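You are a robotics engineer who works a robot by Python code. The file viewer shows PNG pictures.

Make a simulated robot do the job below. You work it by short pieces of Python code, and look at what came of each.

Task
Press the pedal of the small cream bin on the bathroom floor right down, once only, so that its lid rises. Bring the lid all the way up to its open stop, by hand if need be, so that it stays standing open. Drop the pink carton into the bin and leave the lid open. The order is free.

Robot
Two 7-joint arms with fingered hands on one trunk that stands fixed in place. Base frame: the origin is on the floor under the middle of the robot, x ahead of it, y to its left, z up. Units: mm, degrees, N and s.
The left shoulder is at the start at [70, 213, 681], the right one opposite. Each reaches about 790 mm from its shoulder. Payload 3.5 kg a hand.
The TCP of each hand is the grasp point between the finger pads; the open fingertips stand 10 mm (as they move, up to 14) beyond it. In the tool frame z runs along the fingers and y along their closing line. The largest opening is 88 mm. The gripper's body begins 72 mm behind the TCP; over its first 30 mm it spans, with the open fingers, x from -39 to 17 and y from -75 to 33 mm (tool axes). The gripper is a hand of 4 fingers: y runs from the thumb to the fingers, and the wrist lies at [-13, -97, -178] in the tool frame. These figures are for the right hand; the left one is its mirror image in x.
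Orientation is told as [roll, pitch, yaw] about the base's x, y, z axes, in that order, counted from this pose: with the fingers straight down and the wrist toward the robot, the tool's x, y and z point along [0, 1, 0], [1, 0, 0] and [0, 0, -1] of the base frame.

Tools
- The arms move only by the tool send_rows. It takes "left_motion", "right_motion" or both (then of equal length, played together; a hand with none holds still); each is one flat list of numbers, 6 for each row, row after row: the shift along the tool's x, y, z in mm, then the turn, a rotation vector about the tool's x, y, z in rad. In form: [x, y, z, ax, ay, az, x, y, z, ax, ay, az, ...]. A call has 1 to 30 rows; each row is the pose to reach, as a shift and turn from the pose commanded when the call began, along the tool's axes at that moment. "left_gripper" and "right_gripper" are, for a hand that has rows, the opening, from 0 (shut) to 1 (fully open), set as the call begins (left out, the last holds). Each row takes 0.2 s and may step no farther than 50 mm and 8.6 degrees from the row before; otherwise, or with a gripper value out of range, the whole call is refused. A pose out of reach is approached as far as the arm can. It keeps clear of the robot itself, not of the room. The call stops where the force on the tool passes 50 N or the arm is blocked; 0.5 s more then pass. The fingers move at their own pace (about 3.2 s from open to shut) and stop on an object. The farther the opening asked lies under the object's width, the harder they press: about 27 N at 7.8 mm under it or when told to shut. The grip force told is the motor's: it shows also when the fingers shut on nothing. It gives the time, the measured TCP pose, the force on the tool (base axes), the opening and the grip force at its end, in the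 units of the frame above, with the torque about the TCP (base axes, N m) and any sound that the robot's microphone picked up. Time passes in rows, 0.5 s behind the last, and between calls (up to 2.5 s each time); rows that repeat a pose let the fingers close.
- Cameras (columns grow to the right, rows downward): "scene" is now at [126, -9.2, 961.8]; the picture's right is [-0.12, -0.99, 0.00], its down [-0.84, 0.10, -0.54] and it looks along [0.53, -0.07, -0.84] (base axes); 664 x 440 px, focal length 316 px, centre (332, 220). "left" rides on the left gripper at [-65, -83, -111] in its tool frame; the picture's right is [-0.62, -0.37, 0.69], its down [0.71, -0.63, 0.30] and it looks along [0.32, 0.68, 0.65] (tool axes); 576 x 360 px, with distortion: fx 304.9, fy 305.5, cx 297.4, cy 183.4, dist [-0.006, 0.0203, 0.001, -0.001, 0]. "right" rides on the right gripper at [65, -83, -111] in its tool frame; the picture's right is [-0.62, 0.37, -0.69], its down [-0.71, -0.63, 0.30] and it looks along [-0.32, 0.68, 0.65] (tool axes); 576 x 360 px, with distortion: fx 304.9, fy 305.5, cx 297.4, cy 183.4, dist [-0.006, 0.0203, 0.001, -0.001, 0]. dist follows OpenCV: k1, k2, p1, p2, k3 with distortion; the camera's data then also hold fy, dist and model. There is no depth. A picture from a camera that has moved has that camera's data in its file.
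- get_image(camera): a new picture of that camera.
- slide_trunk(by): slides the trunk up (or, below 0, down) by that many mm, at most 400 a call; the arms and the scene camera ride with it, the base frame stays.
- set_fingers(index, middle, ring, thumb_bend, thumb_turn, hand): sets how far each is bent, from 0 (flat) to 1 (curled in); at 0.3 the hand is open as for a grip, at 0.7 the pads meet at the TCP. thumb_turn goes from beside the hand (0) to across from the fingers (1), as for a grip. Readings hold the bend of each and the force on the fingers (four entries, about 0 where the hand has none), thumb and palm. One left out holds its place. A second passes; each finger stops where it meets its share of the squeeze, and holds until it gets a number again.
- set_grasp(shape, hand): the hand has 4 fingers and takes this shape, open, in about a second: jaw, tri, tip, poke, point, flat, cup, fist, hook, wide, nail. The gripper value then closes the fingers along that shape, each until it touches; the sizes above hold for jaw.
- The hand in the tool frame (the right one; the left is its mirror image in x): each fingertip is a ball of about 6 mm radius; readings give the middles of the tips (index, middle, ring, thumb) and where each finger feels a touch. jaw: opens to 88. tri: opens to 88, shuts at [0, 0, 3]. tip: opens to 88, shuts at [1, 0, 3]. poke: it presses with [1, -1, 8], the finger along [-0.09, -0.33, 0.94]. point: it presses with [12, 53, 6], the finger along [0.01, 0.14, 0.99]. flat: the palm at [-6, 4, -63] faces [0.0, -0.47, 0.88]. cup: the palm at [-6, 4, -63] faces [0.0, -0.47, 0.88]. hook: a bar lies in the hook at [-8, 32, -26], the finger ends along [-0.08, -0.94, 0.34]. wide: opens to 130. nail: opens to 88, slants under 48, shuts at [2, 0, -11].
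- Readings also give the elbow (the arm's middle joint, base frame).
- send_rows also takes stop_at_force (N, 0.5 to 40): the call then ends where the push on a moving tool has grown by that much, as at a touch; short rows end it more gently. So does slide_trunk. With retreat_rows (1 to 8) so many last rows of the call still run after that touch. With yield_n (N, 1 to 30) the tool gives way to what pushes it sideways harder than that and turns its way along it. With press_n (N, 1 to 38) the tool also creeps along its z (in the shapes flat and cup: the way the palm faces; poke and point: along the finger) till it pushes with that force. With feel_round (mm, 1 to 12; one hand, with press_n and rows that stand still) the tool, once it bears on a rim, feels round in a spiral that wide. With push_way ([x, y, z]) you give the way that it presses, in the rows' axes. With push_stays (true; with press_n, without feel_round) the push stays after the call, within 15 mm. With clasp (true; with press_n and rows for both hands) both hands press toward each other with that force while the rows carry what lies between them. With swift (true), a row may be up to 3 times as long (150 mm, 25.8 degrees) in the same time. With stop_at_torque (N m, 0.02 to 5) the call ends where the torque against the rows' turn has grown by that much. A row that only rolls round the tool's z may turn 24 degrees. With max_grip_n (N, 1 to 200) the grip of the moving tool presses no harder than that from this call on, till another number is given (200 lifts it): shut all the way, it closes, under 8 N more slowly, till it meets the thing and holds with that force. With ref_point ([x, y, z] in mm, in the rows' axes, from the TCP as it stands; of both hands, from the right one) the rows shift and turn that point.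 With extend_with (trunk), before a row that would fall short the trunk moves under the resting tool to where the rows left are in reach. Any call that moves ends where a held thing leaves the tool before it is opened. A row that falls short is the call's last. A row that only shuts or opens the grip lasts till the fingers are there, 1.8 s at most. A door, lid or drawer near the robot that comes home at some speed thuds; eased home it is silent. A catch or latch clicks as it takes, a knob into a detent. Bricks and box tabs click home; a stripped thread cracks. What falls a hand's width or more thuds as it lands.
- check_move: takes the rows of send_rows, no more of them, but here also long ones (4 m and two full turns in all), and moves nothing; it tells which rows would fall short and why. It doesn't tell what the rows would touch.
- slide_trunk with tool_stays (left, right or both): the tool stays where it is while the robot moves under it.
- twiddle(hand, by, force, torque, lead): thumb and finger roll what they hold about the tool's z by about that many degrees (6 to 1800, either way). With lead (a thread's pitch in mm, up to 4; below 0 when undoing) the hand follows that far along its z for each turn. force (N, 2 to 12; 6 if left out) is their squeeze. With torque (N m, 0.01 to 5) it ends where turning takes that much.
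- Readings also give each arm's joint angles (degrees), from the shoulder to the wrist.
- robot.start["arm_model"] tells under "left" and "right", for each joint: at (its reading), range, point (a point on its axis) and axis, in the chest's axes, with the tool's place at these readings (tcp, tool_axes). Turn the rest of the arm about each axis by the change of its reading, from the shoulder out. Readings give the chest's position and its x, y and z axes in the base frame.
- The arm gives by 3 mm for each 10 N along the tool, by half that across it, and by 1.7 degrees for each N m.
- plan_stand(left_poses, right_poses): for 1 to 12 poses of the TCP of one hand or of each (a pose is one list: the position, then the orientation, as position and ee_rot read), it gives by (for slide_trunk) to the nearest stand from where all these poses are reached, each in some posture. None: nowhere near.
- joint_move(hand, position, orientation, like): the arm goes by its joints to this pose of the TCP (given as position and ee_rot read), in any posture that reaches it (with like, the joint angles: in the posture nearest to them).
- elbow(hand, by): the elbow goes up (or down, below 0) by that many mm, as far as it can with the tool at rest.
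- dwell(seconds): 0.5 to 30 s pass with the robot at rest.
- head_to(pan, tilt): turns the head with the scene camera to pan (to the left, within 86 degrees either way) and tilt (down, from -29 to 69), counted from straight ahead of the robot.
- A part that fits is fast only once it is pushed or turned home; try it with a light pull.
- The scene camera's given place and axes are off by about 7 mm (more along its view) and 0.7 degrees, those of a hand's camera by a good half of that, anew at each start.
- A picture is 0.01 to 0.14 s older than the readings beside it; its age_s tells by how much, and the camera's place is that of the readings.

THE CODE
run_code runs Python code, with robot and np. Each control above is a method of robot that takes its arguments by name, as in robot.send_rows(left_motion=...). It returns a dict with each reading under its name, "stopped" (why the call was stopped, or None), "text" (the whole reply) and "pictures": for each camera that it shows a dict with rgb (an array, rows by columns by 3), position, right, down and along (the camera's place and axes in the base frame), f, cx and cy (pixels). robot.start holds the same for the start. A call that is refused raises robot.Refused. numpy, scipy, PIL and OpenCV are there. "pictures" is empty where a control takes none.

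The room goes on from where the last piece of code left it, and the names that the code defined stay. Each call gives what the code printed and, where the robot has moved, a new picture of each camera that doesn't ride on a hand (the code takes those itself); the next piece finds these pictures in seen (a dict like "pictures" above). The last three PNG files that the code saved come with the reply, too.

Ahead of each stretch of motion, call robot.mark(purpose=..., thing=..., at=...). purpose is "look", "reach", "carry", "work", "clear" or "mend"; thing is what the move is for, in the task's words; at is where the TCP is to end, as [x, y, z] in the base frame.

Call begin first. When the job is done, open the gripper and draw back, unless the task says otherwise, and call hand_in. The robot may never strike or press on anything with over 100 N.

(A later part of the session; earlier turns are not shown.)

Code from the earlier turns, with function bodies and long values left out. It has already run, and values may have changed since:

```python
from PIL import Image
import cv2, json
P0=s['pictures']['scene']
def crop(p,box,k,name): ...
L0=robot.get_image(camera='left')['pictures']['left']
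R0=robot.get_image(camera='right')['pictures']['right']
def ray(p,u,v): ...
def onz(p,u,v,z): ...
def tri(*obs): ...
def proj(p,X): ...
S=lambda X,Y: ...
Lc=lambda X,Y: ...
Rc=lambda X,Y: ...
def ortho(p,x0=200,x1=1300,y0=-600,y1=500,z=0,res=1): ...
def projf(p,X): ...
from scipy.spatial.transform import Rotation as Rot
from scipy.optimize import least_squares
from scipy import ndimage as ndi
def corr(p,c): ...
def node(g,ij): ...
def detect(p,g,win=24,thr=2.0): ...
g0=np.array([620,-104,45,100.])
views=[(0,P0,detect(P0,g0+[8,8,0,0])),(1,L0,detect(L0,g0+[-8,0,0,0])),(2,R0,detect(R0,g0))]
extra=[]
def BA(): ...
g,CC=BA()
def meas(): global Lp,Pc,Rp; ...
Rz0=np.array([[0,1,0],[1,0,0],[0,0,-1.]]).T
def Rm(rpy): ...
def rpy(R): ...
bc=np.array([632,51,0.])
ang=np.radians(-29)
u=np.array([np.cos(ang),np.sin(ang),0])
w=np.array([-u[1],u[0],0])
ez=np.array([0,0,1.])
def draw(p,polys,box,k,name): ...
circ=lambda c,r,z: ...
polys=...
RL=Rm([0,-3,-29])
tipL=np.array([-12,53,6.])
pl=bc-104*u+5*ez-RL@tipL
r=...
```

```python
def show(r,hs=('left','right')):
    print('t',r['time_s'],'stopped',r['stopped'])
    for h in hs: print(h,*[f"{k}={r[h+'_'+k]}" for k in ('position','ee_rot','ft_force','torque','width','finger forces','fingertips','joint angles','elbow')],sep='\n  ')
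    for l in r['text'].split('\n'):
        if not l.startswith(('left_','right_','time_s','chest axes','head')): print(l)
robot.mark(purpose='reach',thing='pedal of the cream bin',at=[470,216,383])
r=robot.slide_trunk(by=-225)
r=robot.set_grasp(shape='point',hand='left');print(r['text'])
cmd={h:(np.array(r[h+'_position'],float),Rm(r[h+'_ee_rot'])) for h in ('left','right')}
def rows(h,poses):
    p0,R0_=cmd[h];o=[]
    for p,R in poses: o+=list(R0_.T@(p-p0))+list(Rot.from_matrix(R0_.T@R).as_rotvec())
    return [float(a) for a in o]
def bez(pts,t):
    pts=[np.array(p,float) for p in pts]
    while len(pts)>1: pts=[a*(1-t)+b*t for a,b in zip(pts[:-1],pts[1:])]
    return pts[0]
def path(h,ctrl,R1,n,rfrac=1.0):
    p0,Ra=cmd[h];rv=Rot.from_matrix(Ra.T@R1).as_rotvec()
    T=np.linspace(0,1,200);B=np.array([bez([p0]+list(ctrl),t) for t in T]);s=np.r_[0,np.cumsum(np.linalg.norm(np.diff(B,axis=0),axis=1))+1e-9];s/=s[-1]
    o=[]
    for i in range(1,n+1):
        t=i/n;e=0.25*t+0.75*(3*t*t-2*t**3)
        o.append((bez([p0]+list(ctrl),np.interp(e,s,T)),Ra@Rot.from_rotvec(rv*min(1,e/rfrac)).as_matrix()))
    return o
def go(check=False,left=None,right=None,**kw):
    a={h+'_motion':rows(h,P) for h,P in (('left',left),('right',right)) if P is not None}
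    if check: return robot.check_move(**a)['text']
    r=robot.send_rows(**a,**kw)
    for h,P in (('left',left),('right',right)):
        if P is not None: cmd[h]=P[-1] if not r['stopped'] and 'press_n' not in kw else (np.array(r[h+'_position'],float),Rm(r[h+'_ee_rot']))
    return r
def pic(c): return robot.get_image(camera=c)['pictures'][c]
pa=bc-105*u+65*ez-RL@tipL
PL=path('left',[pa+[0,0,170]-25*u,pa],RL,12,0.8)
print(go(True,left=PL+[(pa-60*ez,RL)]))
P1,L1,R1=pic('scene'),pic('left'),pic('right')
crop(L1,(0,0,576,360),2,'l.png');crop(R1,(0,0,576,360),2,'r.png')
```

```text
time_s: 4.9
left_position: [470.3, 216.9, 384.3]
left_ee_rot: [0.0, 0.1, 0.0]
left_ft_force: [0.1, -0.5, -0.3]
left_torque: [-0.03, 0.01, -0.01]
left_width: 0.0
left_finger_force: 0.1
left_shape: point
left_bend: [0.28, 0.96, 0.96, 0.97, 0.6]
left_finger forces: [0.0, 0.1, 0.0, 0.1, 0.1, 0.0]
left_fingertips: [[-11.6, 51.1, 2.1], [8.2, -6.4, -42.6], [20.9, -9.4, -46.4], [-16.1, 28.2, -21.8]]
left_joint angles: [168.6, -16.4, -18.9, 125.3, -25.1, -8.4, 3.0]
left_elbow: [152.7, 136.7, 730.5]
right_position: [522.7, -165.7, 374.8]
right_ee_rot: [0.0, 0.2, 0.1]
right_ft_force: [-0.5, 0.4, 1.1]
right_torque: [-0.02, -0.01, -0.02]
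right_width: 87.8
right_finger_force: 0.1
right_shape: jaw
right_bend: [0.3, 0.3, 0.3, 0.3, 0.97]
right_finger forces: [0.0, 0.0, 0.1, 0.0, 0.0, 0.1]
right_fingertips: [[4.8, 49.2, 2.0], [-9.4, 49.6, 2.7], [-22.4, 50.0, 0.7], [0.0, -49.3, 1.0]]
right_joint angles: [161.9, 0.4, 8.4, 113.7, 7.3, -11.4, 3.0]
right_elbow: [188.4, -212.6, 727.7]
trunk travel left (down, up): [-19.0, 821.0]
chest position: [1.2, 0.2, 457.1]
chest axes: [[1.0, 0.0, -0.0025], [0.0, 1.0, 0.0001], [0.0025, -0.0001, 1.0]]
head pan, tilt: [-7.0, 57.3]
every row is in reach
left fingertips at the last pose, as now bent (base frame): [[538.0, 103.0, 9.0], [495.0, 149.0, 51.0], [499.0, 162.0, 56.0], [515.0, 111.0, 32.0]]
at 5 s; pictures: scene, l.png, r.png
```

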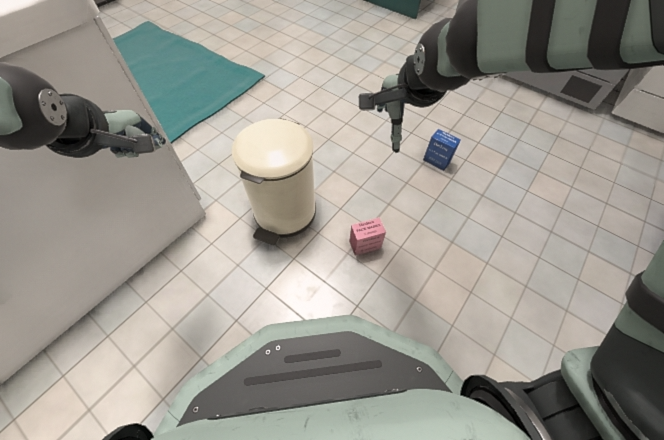

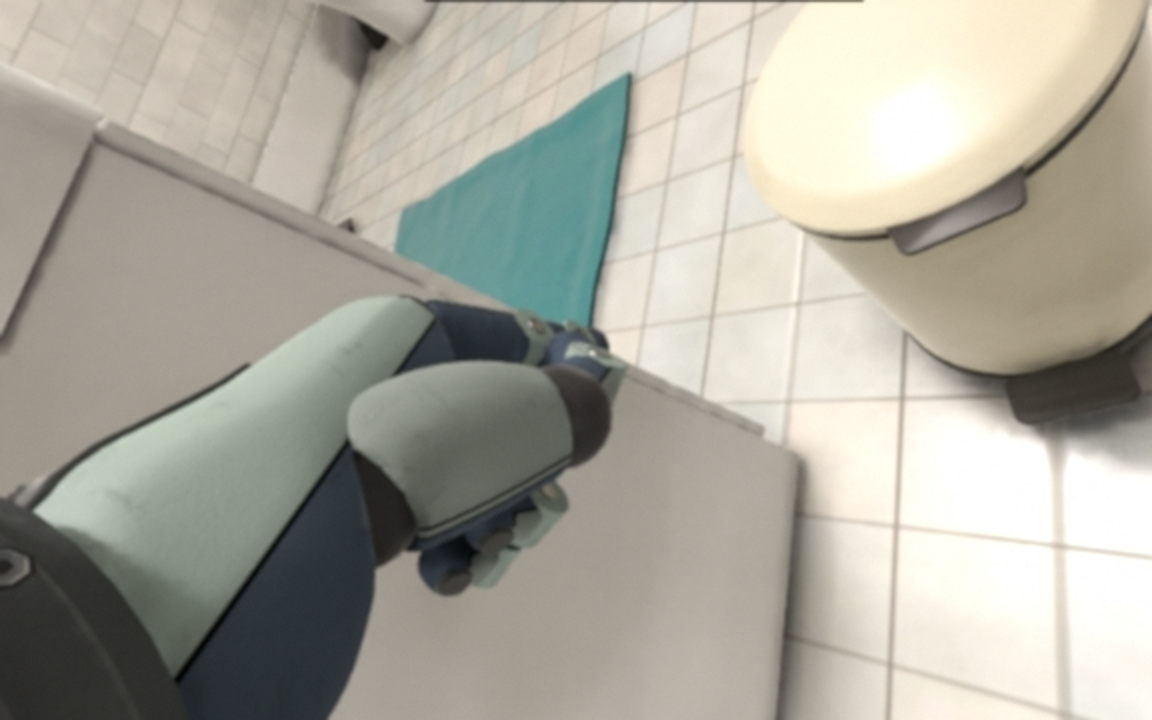

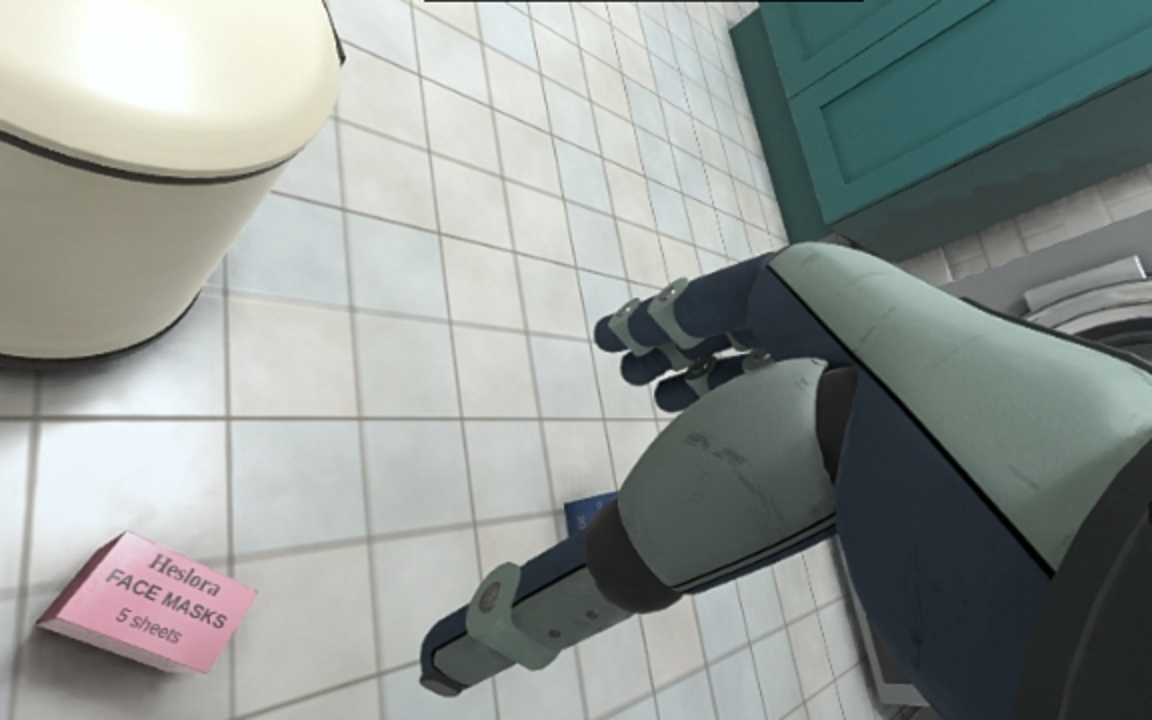

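```python
for k,p in enumerate((P1,L1,R1)): views.append((k,p,detect(corr(p,CC[k]),g,12)))
g,CC=BA();meas()
P1c,L1c,R1c=corr(P1,CC[0]),corr(L1,CC[1]),corr(R1,CC[2])
polys=[circ(bc,85,0),circ(bc,85,245),[bc-85*u+30*w+22*ez,bc-116*u+30*w+22*ez,bc-116*u-30*w+22*ez,bc-85*u-30*w+22*ez],[bc-105*u+22*ez]]
draw(P1c,polys,(220,110,400,270),6,'a.png');draw(L1c,polys,(426,60,576,230),6,'l.png')
for a,b,c in [((697,622),(62,572),(126,531)),((832,587),(161,612),(258,592)),((866,659),(120,671),(207,674)),((727,699),(5,636),(37,625))]:
    print(tri((Pc,230+a[0]/6,160+a[1]/6),(Rp,b[0]/2,b[1]/2),(R1c,c[0]/2,c[1]/2)))
```

```text
[ 620.28 -108.07   45.11   99.8 ] [1.7  1.57 0.17 0.1 ]
[[ 2.19  4.59 -6.58  0.03  0.71 -0.41]
 [-3.97 -3.17 -3.96  0.23 -0.27  0.02]
 [-1.85  0.77 -1.2   0.13  0.29 -0.38]]
0 114 0.16775741190731275
1 31 0.17438449637137038
2 53 0.3253674808722637
0 102 0.24349681800593403
1 16 0.3981736446921812
2 39 0.3979443235284417
tabL (array([555.8, 116. , 243.2]), [1.0, 1.0])
tabR (array([532.7,  75.9, 244.9]), [0.3, 0.3])
hingeL (array([714.9,  27.7, 254. ]), [1.0, 0.7, 0.6])
hingeR (array([695.4, -13.6, 250.5]), [1.1, 0.7, 0.4])
pedalL (array([545.2, 133.3,  16.6]), [0.1, 0.1])
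c1 (array([ 512.1, -115.3,   88.6]), [0.1, 0.1])
c2 (array([ 526.3, -188.2,   82.2]), [0.3, 0.3])
c3 (array([ 482.5, -196.3,   88.3]), [0.0, 0.0])
c4 (array([ 466.6, -122.9,   95.7]), [0.1, 0.1])
carton bottom [ 471.5 -127.4    0. ] [ 482.6 -196.8    0. ] [ 514.6 -117.5    0. ]
0 [array([554.9, 135.9,  -0. ]), array([522.3,  81.3,   0. ]), array([548.6,  66.6,   0. ]), array([580.7, 120.2,   0. ])]
15 [array([548.2, 133.6,  15. ]), array([516. ,  79.9,  15. ]), array([541.9,  65.4,  15. ]), array([573.5, 118.2,  15. ])]
30 [array([541.4, 131.3,  30. ]), array([509.7,  78.4,  30. ]), array([535.2,  64.2,  30. ]), array([566.3, 116.1,  30. ])]
base [array([621.1, 137.3,   0. ]), array([549.1,  55.6,   0. ]), array([558.7,  -0. ,   0. ]), array([613.5, -37.1,   0. ])]
tub [641.9 272.5   0. ] [172.5 736.1   0. ] [646.5 269.7   0. ] [482.9 422.6   0. ]
(array([ 512.3, -115.4,   88.2]), [0.2, 0.2, 0.3])
(array([ 526.4, -188.6,   82.5]), [0.7, 0.3, 0.9])
(array([ 482.6, -196.2,   87.8]), [0.2, 0.2, 0.3])
(array([ 464.9, -121.7,   99.8]), [0.7, 1.8, 2.2])
at 5 s; pictures: a.png, l.png
```

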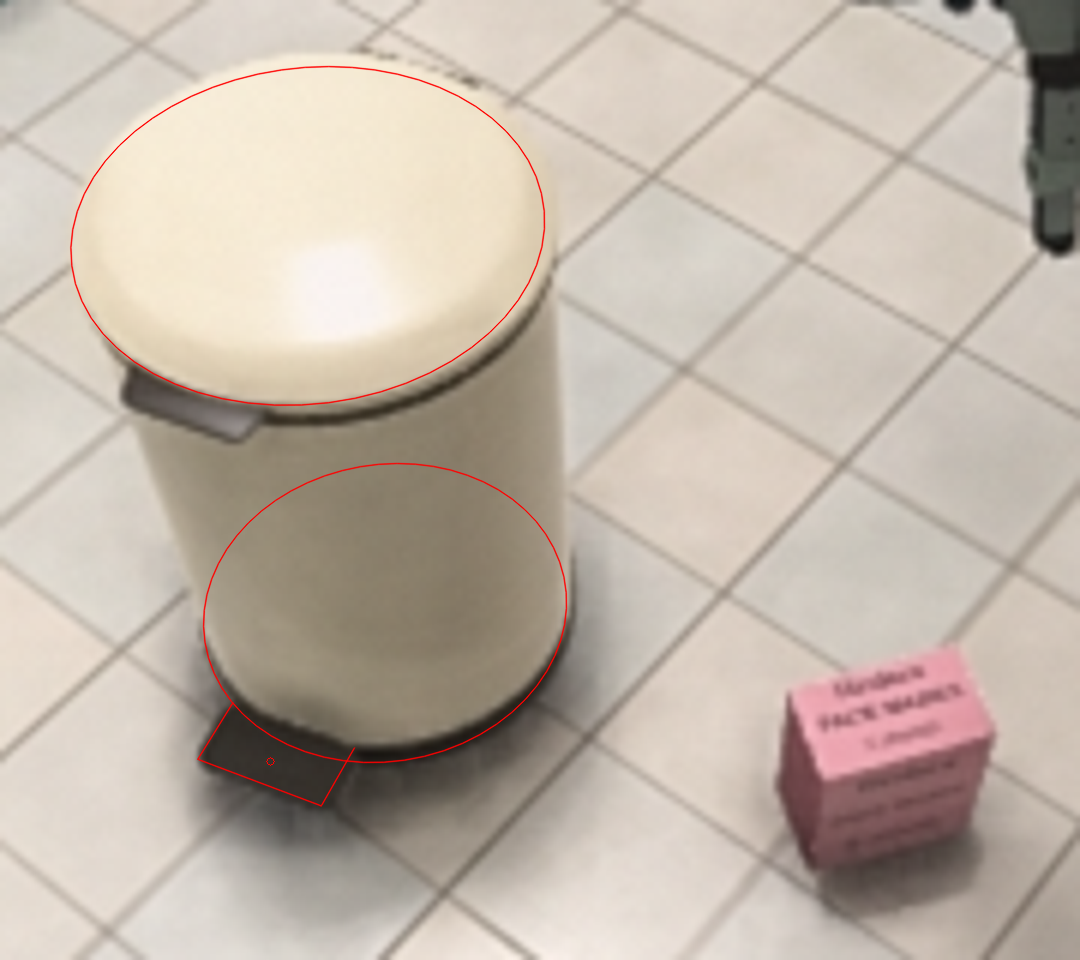

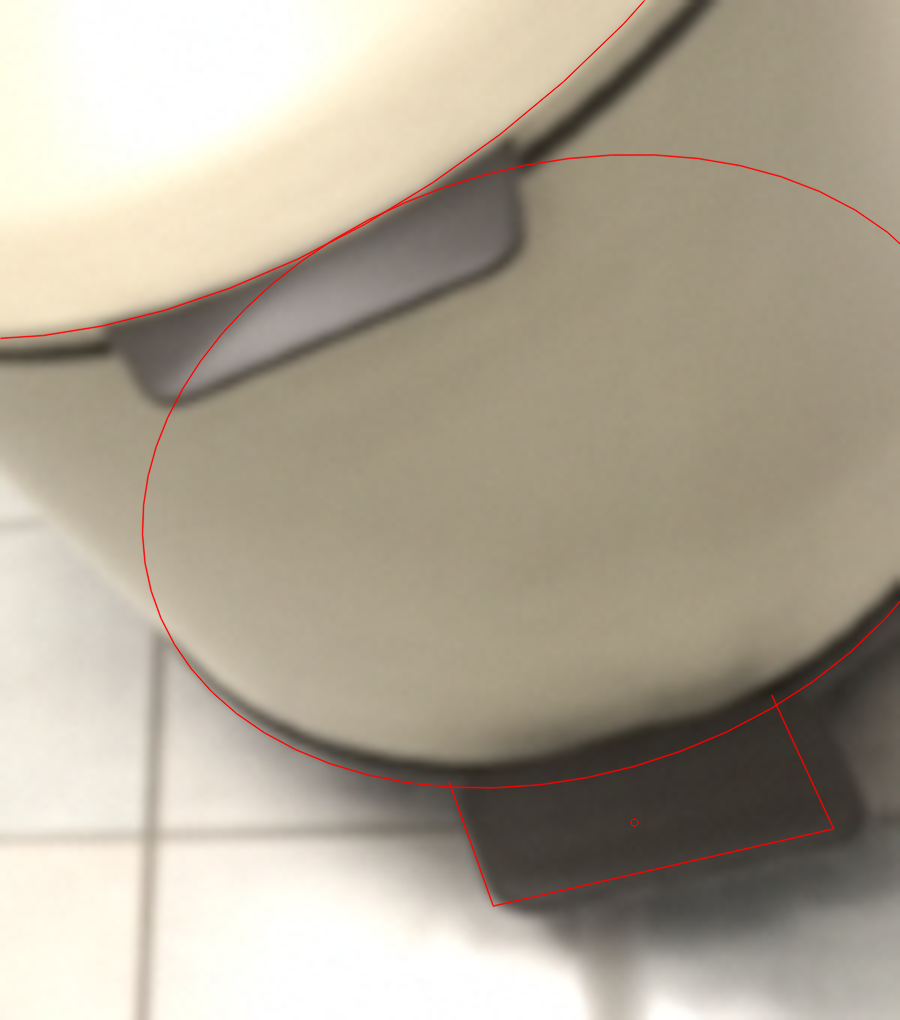

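```python
bc=np.array([631,49,0.]);tipL=np.array([-11.6,51.1,2.1])
pa=bc-105*u+44*ez-RL@tipL
PL=path('left',[pa+[0,0,170]-30*u,pa],RL,12,0.8)
for p,R in PL:
    t=p+R@tipL;print(t,round(np.linalg.norm((t-bc)[:2])))
robot.mark(purpose='reach',thing='pedal of the cream bin',at=pa.tolist())
r=go(left=PL);show(r,['left'])
P2,L2=pic('scene'),pic('left')
polys=[circ(bc,87,0),[bc-85*u+32*w+22*ez,bc-117*u+32*w+22*ez,bc-117*u-32*w+22*ez,bc-85*u-32*w+22*ez],[bc-105*u+22*ez],[np.array(r['left_position'])+Rm(r['left_ee_rot'])@tipL]]
draw(corr(P2,CC[0]),polys,(200,110,400,290),5,'a.png');draw(corr(L2,CC[1]),polys,(200,60,476,300),4,'l.png')
```

```text
[521.4 199.6 370.5] 186
[521.5 190.  350.4] 179
[521.7 177.6 323.2] 169
[522.2 163.9 290.6] 158
[523.  149.8 254.3] 148
[524.3 136.4 215.9] 138
[525.9 124.4 177.3] 129
[527.8 114.4 140.2] 122
[530.3 107.  106.5] 116
[534.2 103.3  77.8] 111
[537.3 101.   56.4] 107
[539.2  99.9  44. ] 105
t 8.4 stopped None
left
  position=[497.7, 135.2, 45.1]
  ee_rot=[0.1, -2.9, -29.1]
  ft_force=[-0.1, 0.5, 0.2]
  torque=[-0.03, 0.01, -0.01]
  width=0.0
  finger forces=[0.0, 0.0, 0.1, 0.1, 0.1, 0.0]
  fingertips=[[-11.3, 49.4, 1.2], [8.3, -6.0, -48.2], [20.5, -7.8, -52.6], [-14.3, 26.2, -22.9]]
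  joint angles=[104.7, -5.8, -8.1, 100.8, -27.8, 31.9, -29.7]
  elbow=[362.1, 188.9, 502.0]
left joints allow a turn about the tool's z of: [210.0, -260.0]
trunk travel left (down, up): [-19.0, 821.0]
chest position: [1.5, 0.2, 457.0]
at 8 s; pictures: scene, a.png, l.png
```

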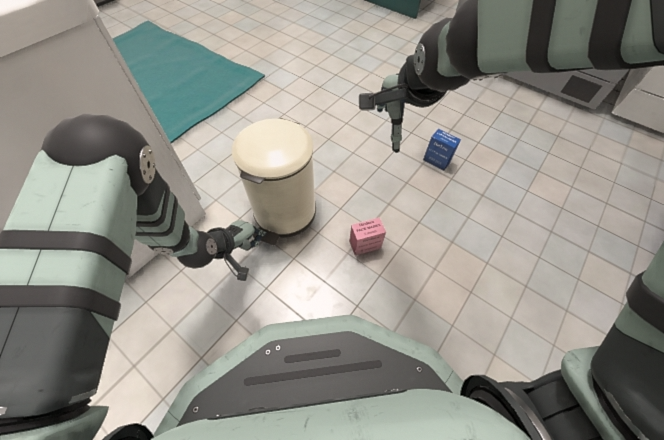

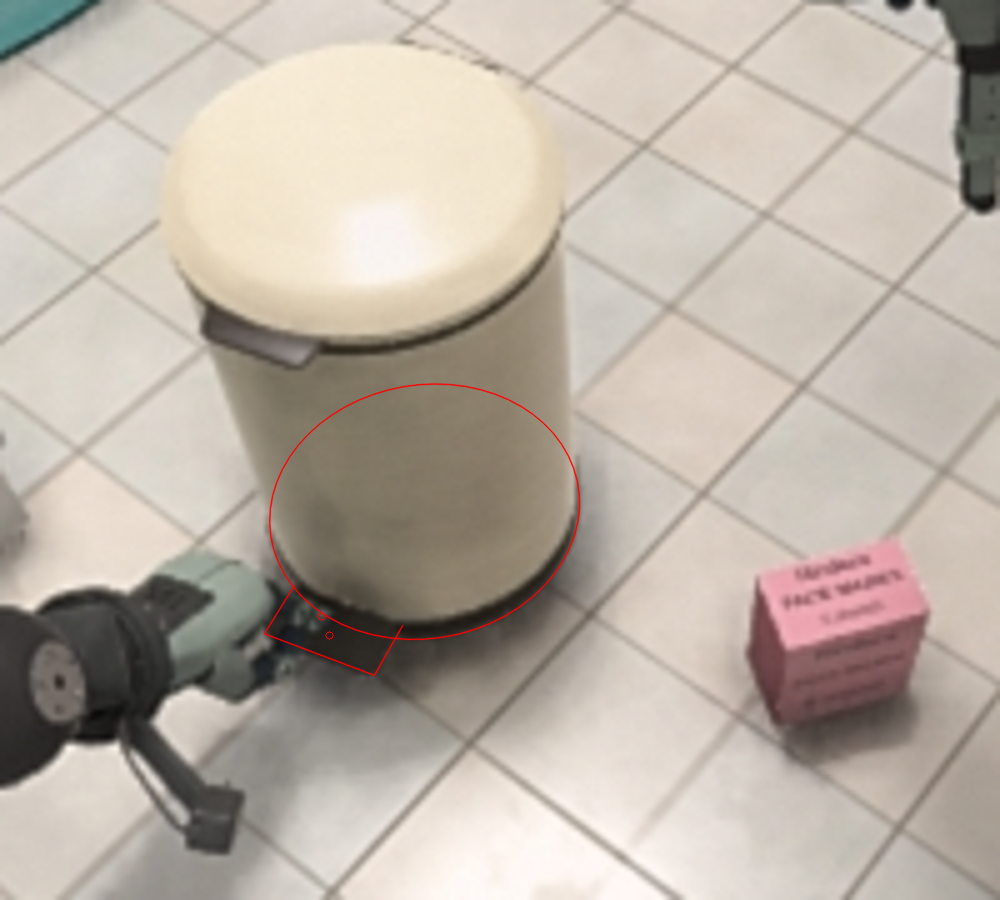

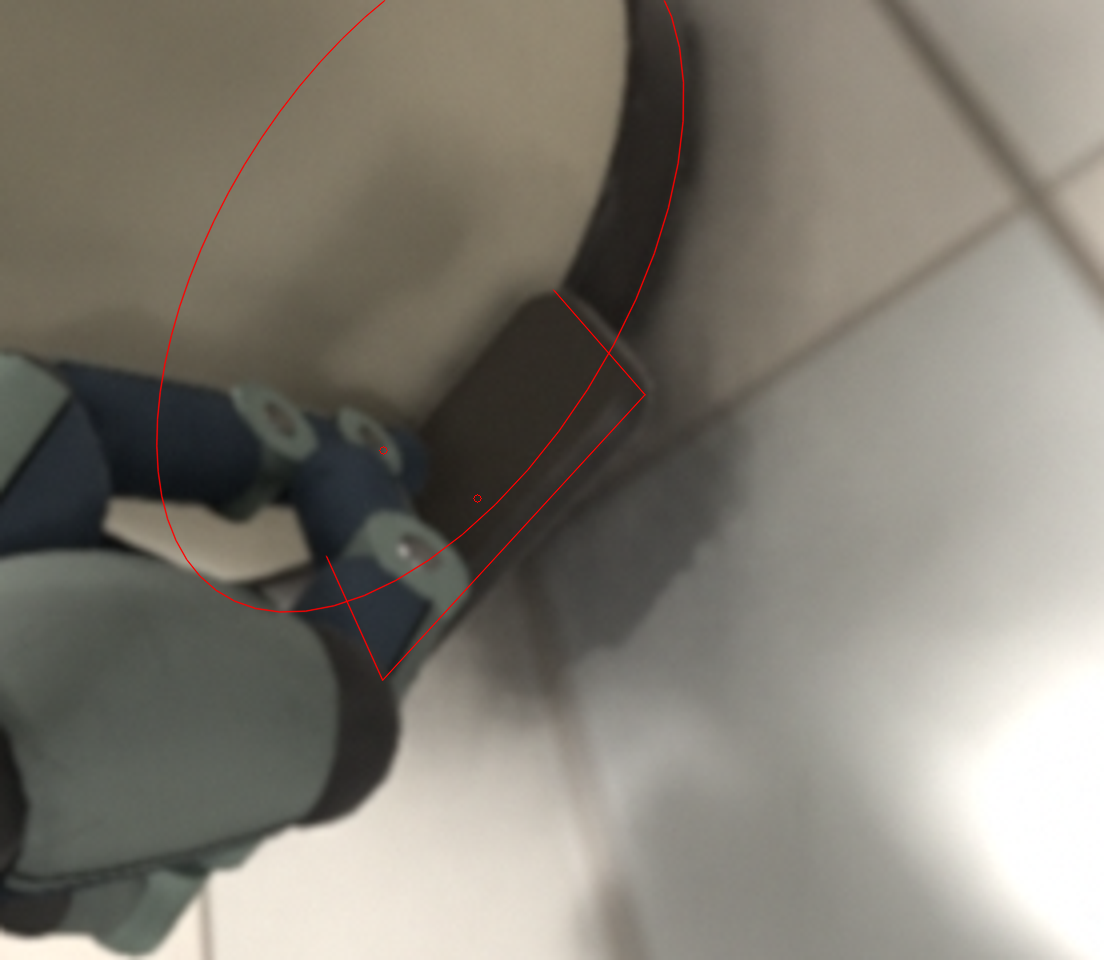

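```python
robot.mark(purpose='work',thing='pedal of the cream bin',at=(pa+3.5*u-33*ez).tolist())
PL=[(pa+3.5*u*min(1,(i+1)/2),RL) for i in range(14)]
r=go(left=PL,press_n=12,push_way=(RL.T@-ez).tolist(),push_stays=True);show(r,['left'])
print('tip',np.array(r['left_position'])+Rm(r['left_ee_rot'])@np.array(r['left_fingertips'][0]))
P3,L3,R3=pic('scene'),pic('left'),pic('right')
draw(corr(P3,CC[0]),polys[:2],(200,50,400,270),4,'a.png');draw(corr(L3,CC[1]),polys[:2],(200,60,476,300),4,'l.png');crop(R3,(0,0,576,360),2,'r.png')
```

```text
t 11.7 stopped None
left
  position=[502.9, 131.8, 17.2]
  ee_rot=[-0.1, -3.5, -29.2]
  ft_force=[0.8, 0.2, 4.2]
  torque=[-0.15, -0.16, -0.03]
  width=80.6
  finger forces=[3.2, 0.0, 0.0, 0.0, 0.0, 0.0]
  fingertips=[[-10.6, 51.8, 0.5], [8.3, -6.0, -48.2], [20.5, -7.8, -52.6], [-14.3, 26.2, -22.9]]
  joint angles=[99.0, -5.2, -7.6, 95.0, -27.1, 32.6, -29.4]
  elbow=[369.7, 191.7, 477.4]
left joints allow a turn about the tool's z of: [220.0, -130.0]
trunk travel left (down, up): [-19.0, 821.0]
chest position: [1.4, 0.1, 457.0]
heard: click
tip [542.9  97.3  19.9]
at 12 s; pictures: scene, a.png, l.png, r.png
```

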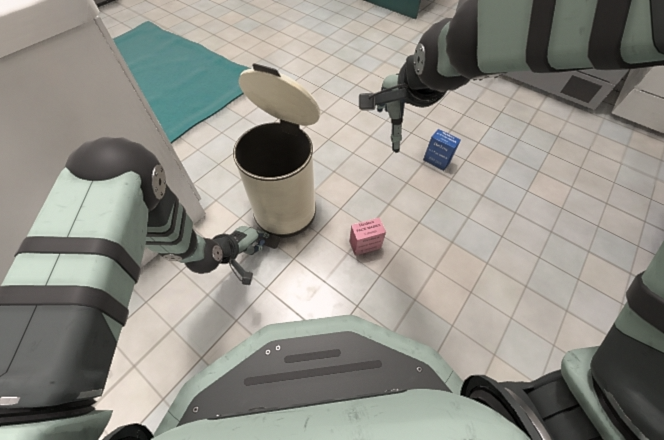

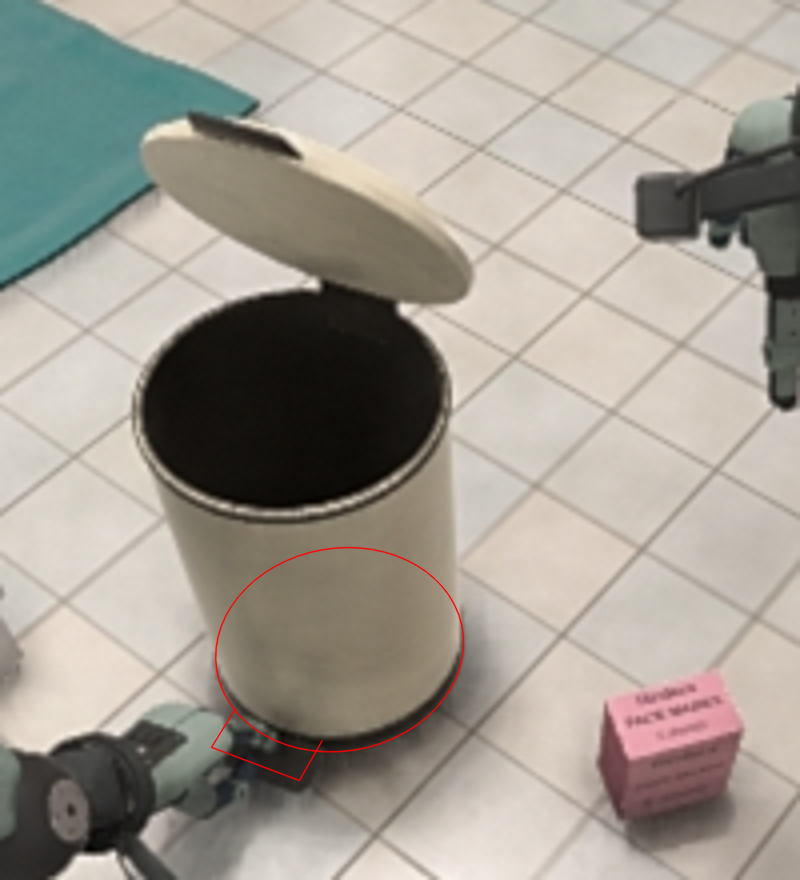

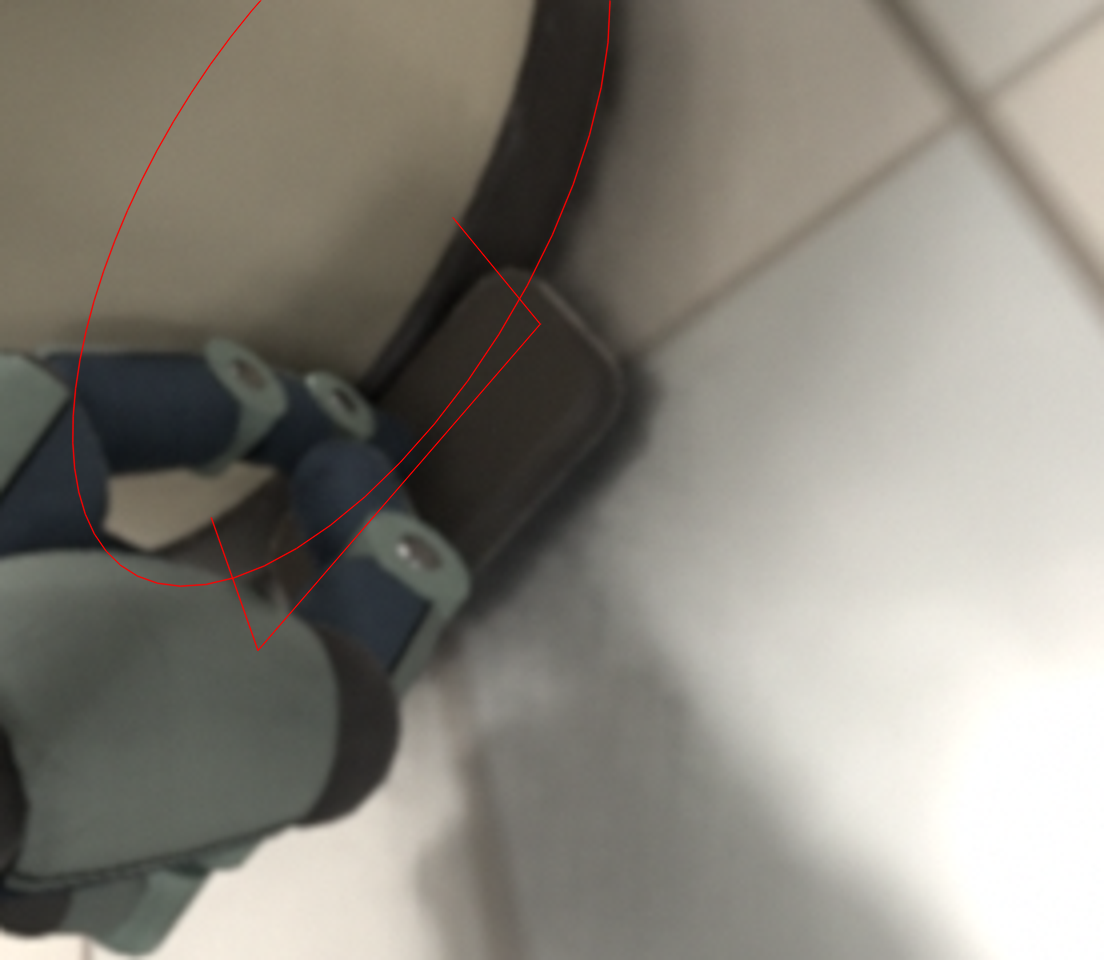

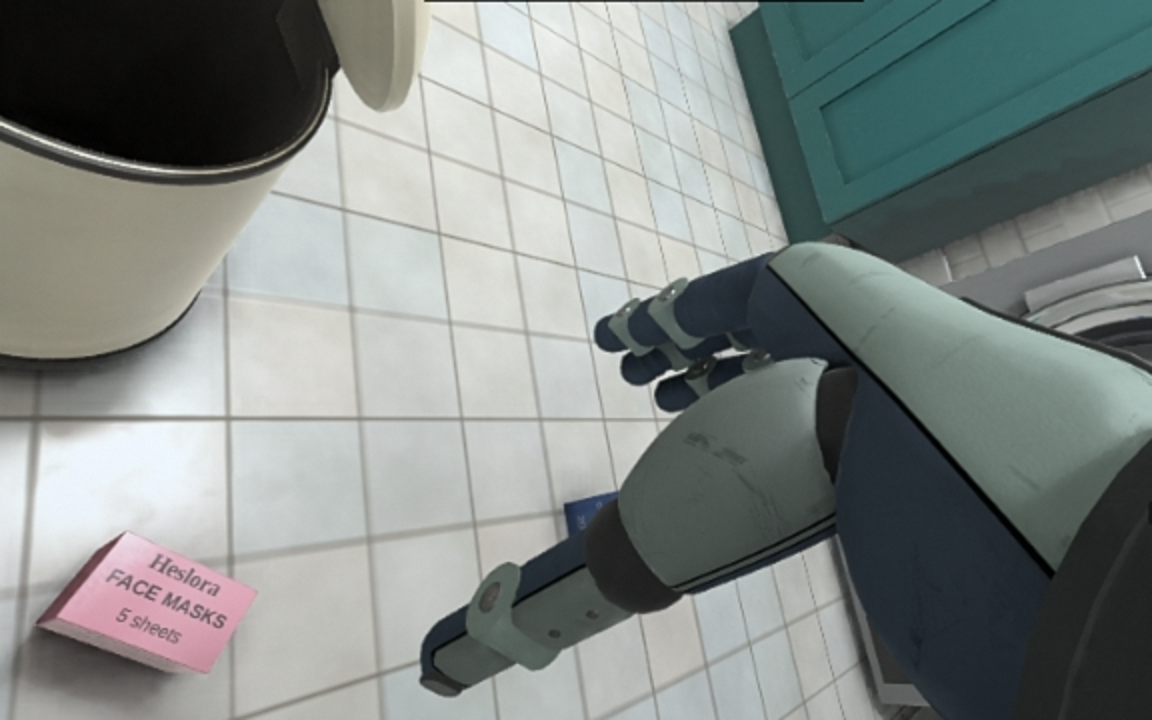

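```python
r=robot.dwell(seconds=0.5);show(r,['left'])
print('tip',np.array(r['left_position'])+Rm(r['left_ee_rot'])@np.array(r['left_fingertips'][0]))
print([l for l in r['text'].split('\n') if 'touch' in l or 'mean' in l])
P3,L3,R3=pic('scene'),pic('left'),pic('right')
H=bc+87*u+246*ez
def lidpt(a,s,t=0,n=0):
    a=np.radians(a);return H+s*(-u*np.cos(a)+ez*np.sin(a))+t*w+n*(u*np.sin(a)+ez*np.cos(a))
def lidp(a): return [[lidpt(a,87+87*np.cos(t),87*np.sin(t),-4) for t in np.linspace(0,2*np.pi,60)],[lidpt(a,186,23,-2),lidpt(a,186,-23,-2)]]
draw(corr(P3,CC[0]),polys[:2]+lidp(60)+lidp(70)[1:]+lidp(80)[1:],(200,30,400,270),4,'a.png');draw(corr(L3,CC[1]),polys[:2],(200,60,476,300),4,'l.png');draw(corr(R3,CC[2]),lidp(60),(0,0,576,360),2,'r.png')
```

```text
t 12.8 stopped None
left
  position=[503.4, 132.0, 13.0]
  ee_rot=[-0.1, -4.0, -29.1]
  ft_force=[-2.9, 0.6, 11.9]
  torque=[-0.41, -0.5, -0.06]
  width=80.6
  finger forces=[11.5, 0.0, 0.1, 0.0, 0.0, 0.0]
  fingertips=[[-12.0, 51.7, 0.4], [8.3, -6.0, -48.2], [20.5, -7.8, -52.6], [-14.3, 26.2, -22.9]]
  joint angles=[98.1, -5.0, -7.8, 94.3, -27.6, 33.1, -29.8]
  elbow=[366.9, 190.1, 468.9]
trunk travel left (down, up): [-19.0, 821.0]
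chest position: [1.0, 0.1, 457.1]
tip [542.7  96.4  16.2]
['left_mean force: [-1.17, 0.53, 8.9]', 'left_touch: [[-12.1, 55.8, 4.3], -, -, -]', 'right_mean force: [-0.11, 0.23, -0.05]']
at 13 s; pictures: scene, a.png, l.png, r.png
```

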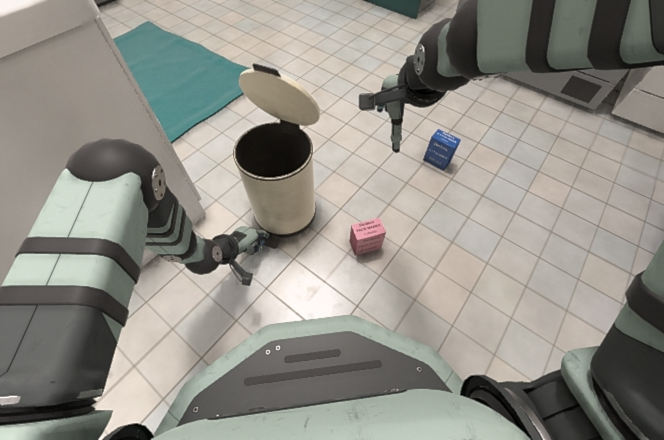

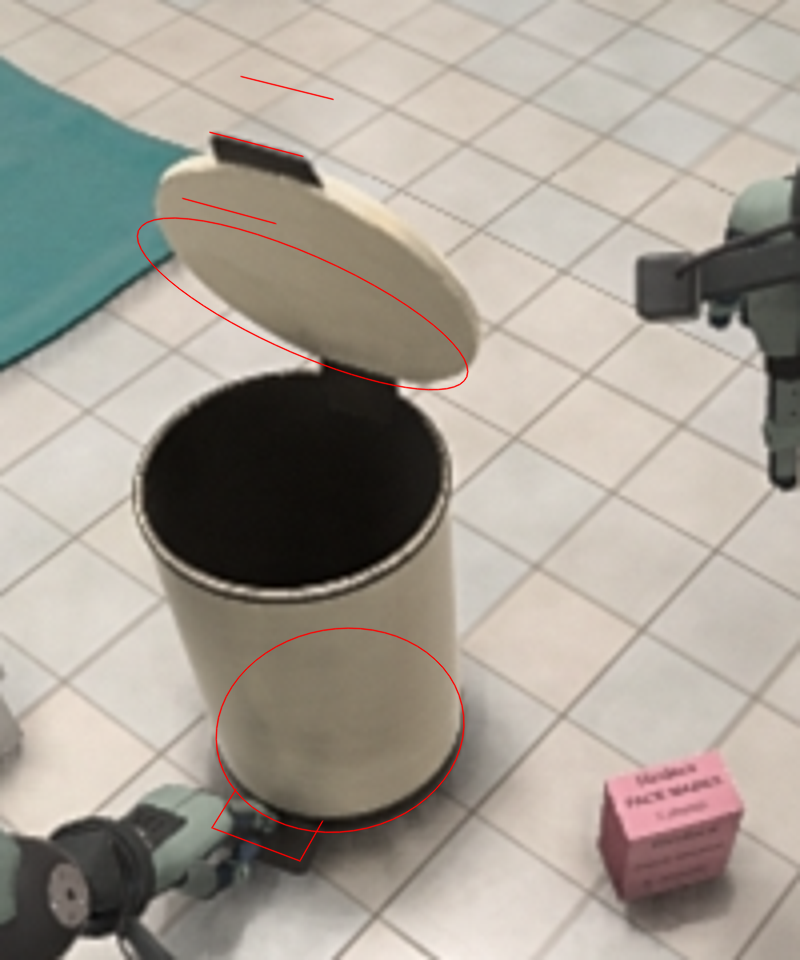

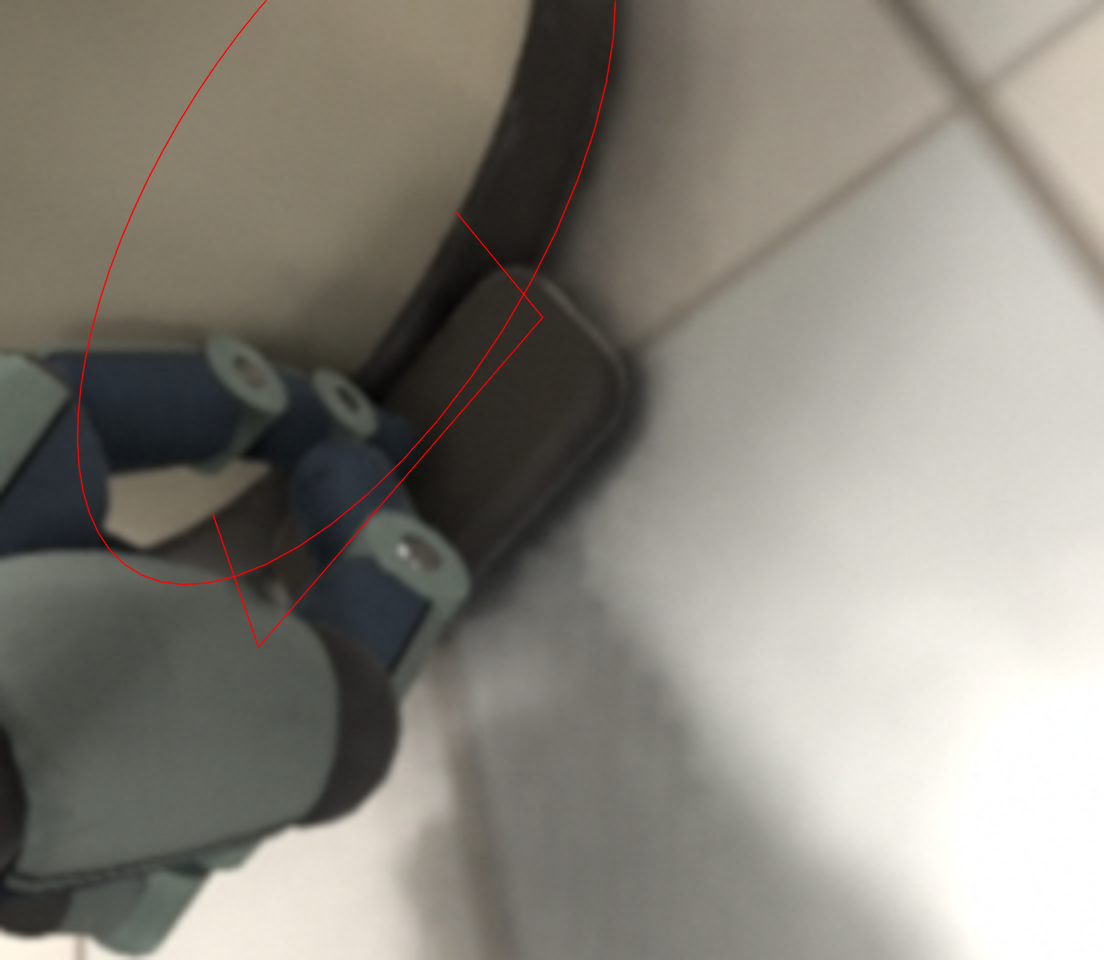

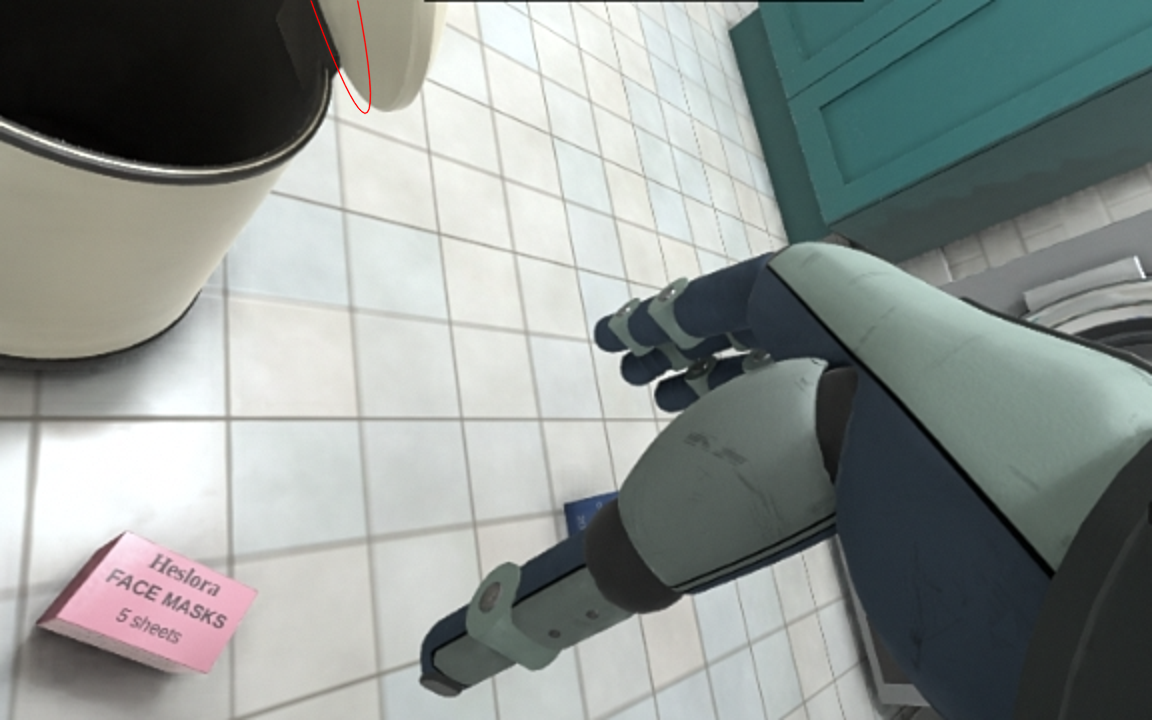

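```python
RR=Rm([0,-50,15]);ring=np.array([-22.4,50,0.7])
hand=np.array([[5,49,2],[-9,50,3],[-22,50,1],[0,-49,1],[-27,52,-25],[8,52,-25],[-39,33,-72],[17,33,-72],[-39,-40,-100],[65,-83,-111],[-13,-97,-178]],float)
def pushpose(a): return (lidpt(a,138,-15,-10)-RR@ring,RR)
pe=pushpose(63)[0]
PR=path('right',[np.array([525,20,345.]),pe],RR,12,0.9)
Ld=np.array([lidpt(70,87+q*np.cos(t),q*np.sin(t),-4) for t in np.linspace(0,2*np.pi,60) for q in range(0,90,8)])
arm=np.array([np.array([367,190,469.])*(1-t)+t*np.array([415,195,185.]) for t in np.linspace(0,1,20)])
prev=cmd['right']
for p,R in PR:
    X=p+hand@R.T
    print(p,'lid',np.linalg.norm(X[:,None]-Ld[None],axis=2).min().round(),'leftarm axis',np.linalg.norm(X[:,None]-arm[None],axis=2).min().round(),'minz',X[:,2].min().round(),'step',np.degrees(Rot.from_matrix(prev[1].T@R).magnitude()).round(1));prev=(p,R)
print(go(True,right=PR+[pushpose(a) for a in range(70,115,5)]))
```

```text
[ 522.8 -157.3  373.4] lid 122.0 leftarm axis 292.0 minz 371.0 step 2.1
[ 523.3 -142.7  371.1] lid 109.0 leftarm axis 279.0 minz 366.0 step 3.6
[ 524.3 -123.3  367.8] lid 93.0 leftarm axis 261.0 minz 358.0 step 4.8
[ 526.3 -100.2  363.7] lid 76.0 leftarm axis 240.0 minz 350.0 step 5.7
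[529.6 -74.9 359.1] lid 60.0 leftarm axis 219.0 minz 340.0 step 6.3
[534.8 -48.6 353.9] lid 49.0 leftarm axis 197.0 minz 330.0 step 6.6
[542.4 -23.1 348.3] lid 40.0 leftarm axis 177.0 minz 320.0 step 6.6
[552.7   0.1 342.6] lid 36.0 leftarm axis 159.0 minz 310.0 step 6.3
[565.5  18.9 337. ] lid 36.0 leftarm axis 146.0 minz 301.0 step 5.7
[579.6  31.8 332.2] lid 33.0 leftarm axis 139.0 minz 294.0 step 4.6
[592.1  38.8 328.6] lid 28.0 leftarm axis 137.0 minz 290.0 step 0.0
[599.9  41.6 326.6] lid 23.0 leftarm axis 137.0 minz 288.0 step 0.0
every row is in reach
right fingertips at the last pose, as now bent (base frame): [[726.0, 2.0, 379.0], [731.0, -12.0, 379.0], [733.0, -26.0, 381.0], [666.0, -20.0, 304.0]]
at 13 s; pictures: scene
```

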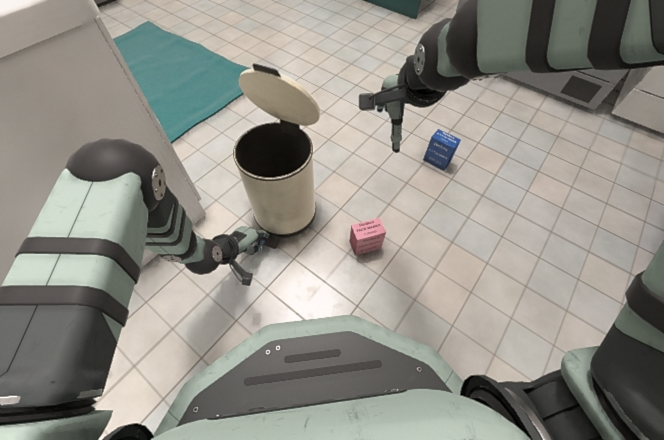

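```python
robot.mark(purpose='reach',thing='lid of the cream bin',at=pe.tolist())
r=go(right=PR);show(r)
P4,R4=pic('scene'),pic('right')
draw(corr(P4,CC[0]),polys[:1]+lidp(70),(150,30,450,270),4,'a.png');draw(corr(R4,CC[2]),lidp(70)+[circ(bc,87,242)],(0,0,576,360),2,'r.png')
```

```text
t 15.6 stopped None
left
  position=[503.9, 131.8, 12.9]
  ee_rot=[-0.2, -4.4, -29.0]
  ft_force=[-4.9, 1.9, 12.4]
  torque=[-0.44, -0.51, -0.09]
  width=0.0
  finger forces=[11.9, 0.0, 0.0, 0.0, 0.0, 0.0]
  fingertips=[[-12.2, 52.8, 0.3], [8.3, -6.0, -48.2], [20.5, -7.8, -52.6], [-14.3, 26.2, -22.9]]
  joint angles=[97.7, -4.8, -7.9, 94.2, -28.1, 33.5, -30.2]
  elbow=[365.9, 191.5, 467.6]
right
  position=[602.1, 40.8, 325.2]
  ee_rot=[-0.3, -50.3, 15.2]
  ft_force=[0.1, 0.1, -0.6]
  torque=[0.01, 0.03, 0.01]
  width=87.8
  finger forces=[0.0, 0.0, 0.0, 0.0, 0.1, 0.0]
  fingertips=[[4.8, 49.2, 2.0], [-9.4, 49.6, 2.7], [-22.4, 50.0, 0.7], [0.0, -49.3, 1.0]]
  joint angles=[126.1, -11.9, 35.2, 103.8, 37.8, 63.9, 13.1]
  elbow=[316.3, -134.8, 607.5]
right joints allow a turn about the tool's z of: [20.0, 0.0]
trunk travel left (down, up): [-19.0, 821.0]
chest position: [1.1, 0.4, 457.6]
at 16 s; pictures: scene, a.png, r.png
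```

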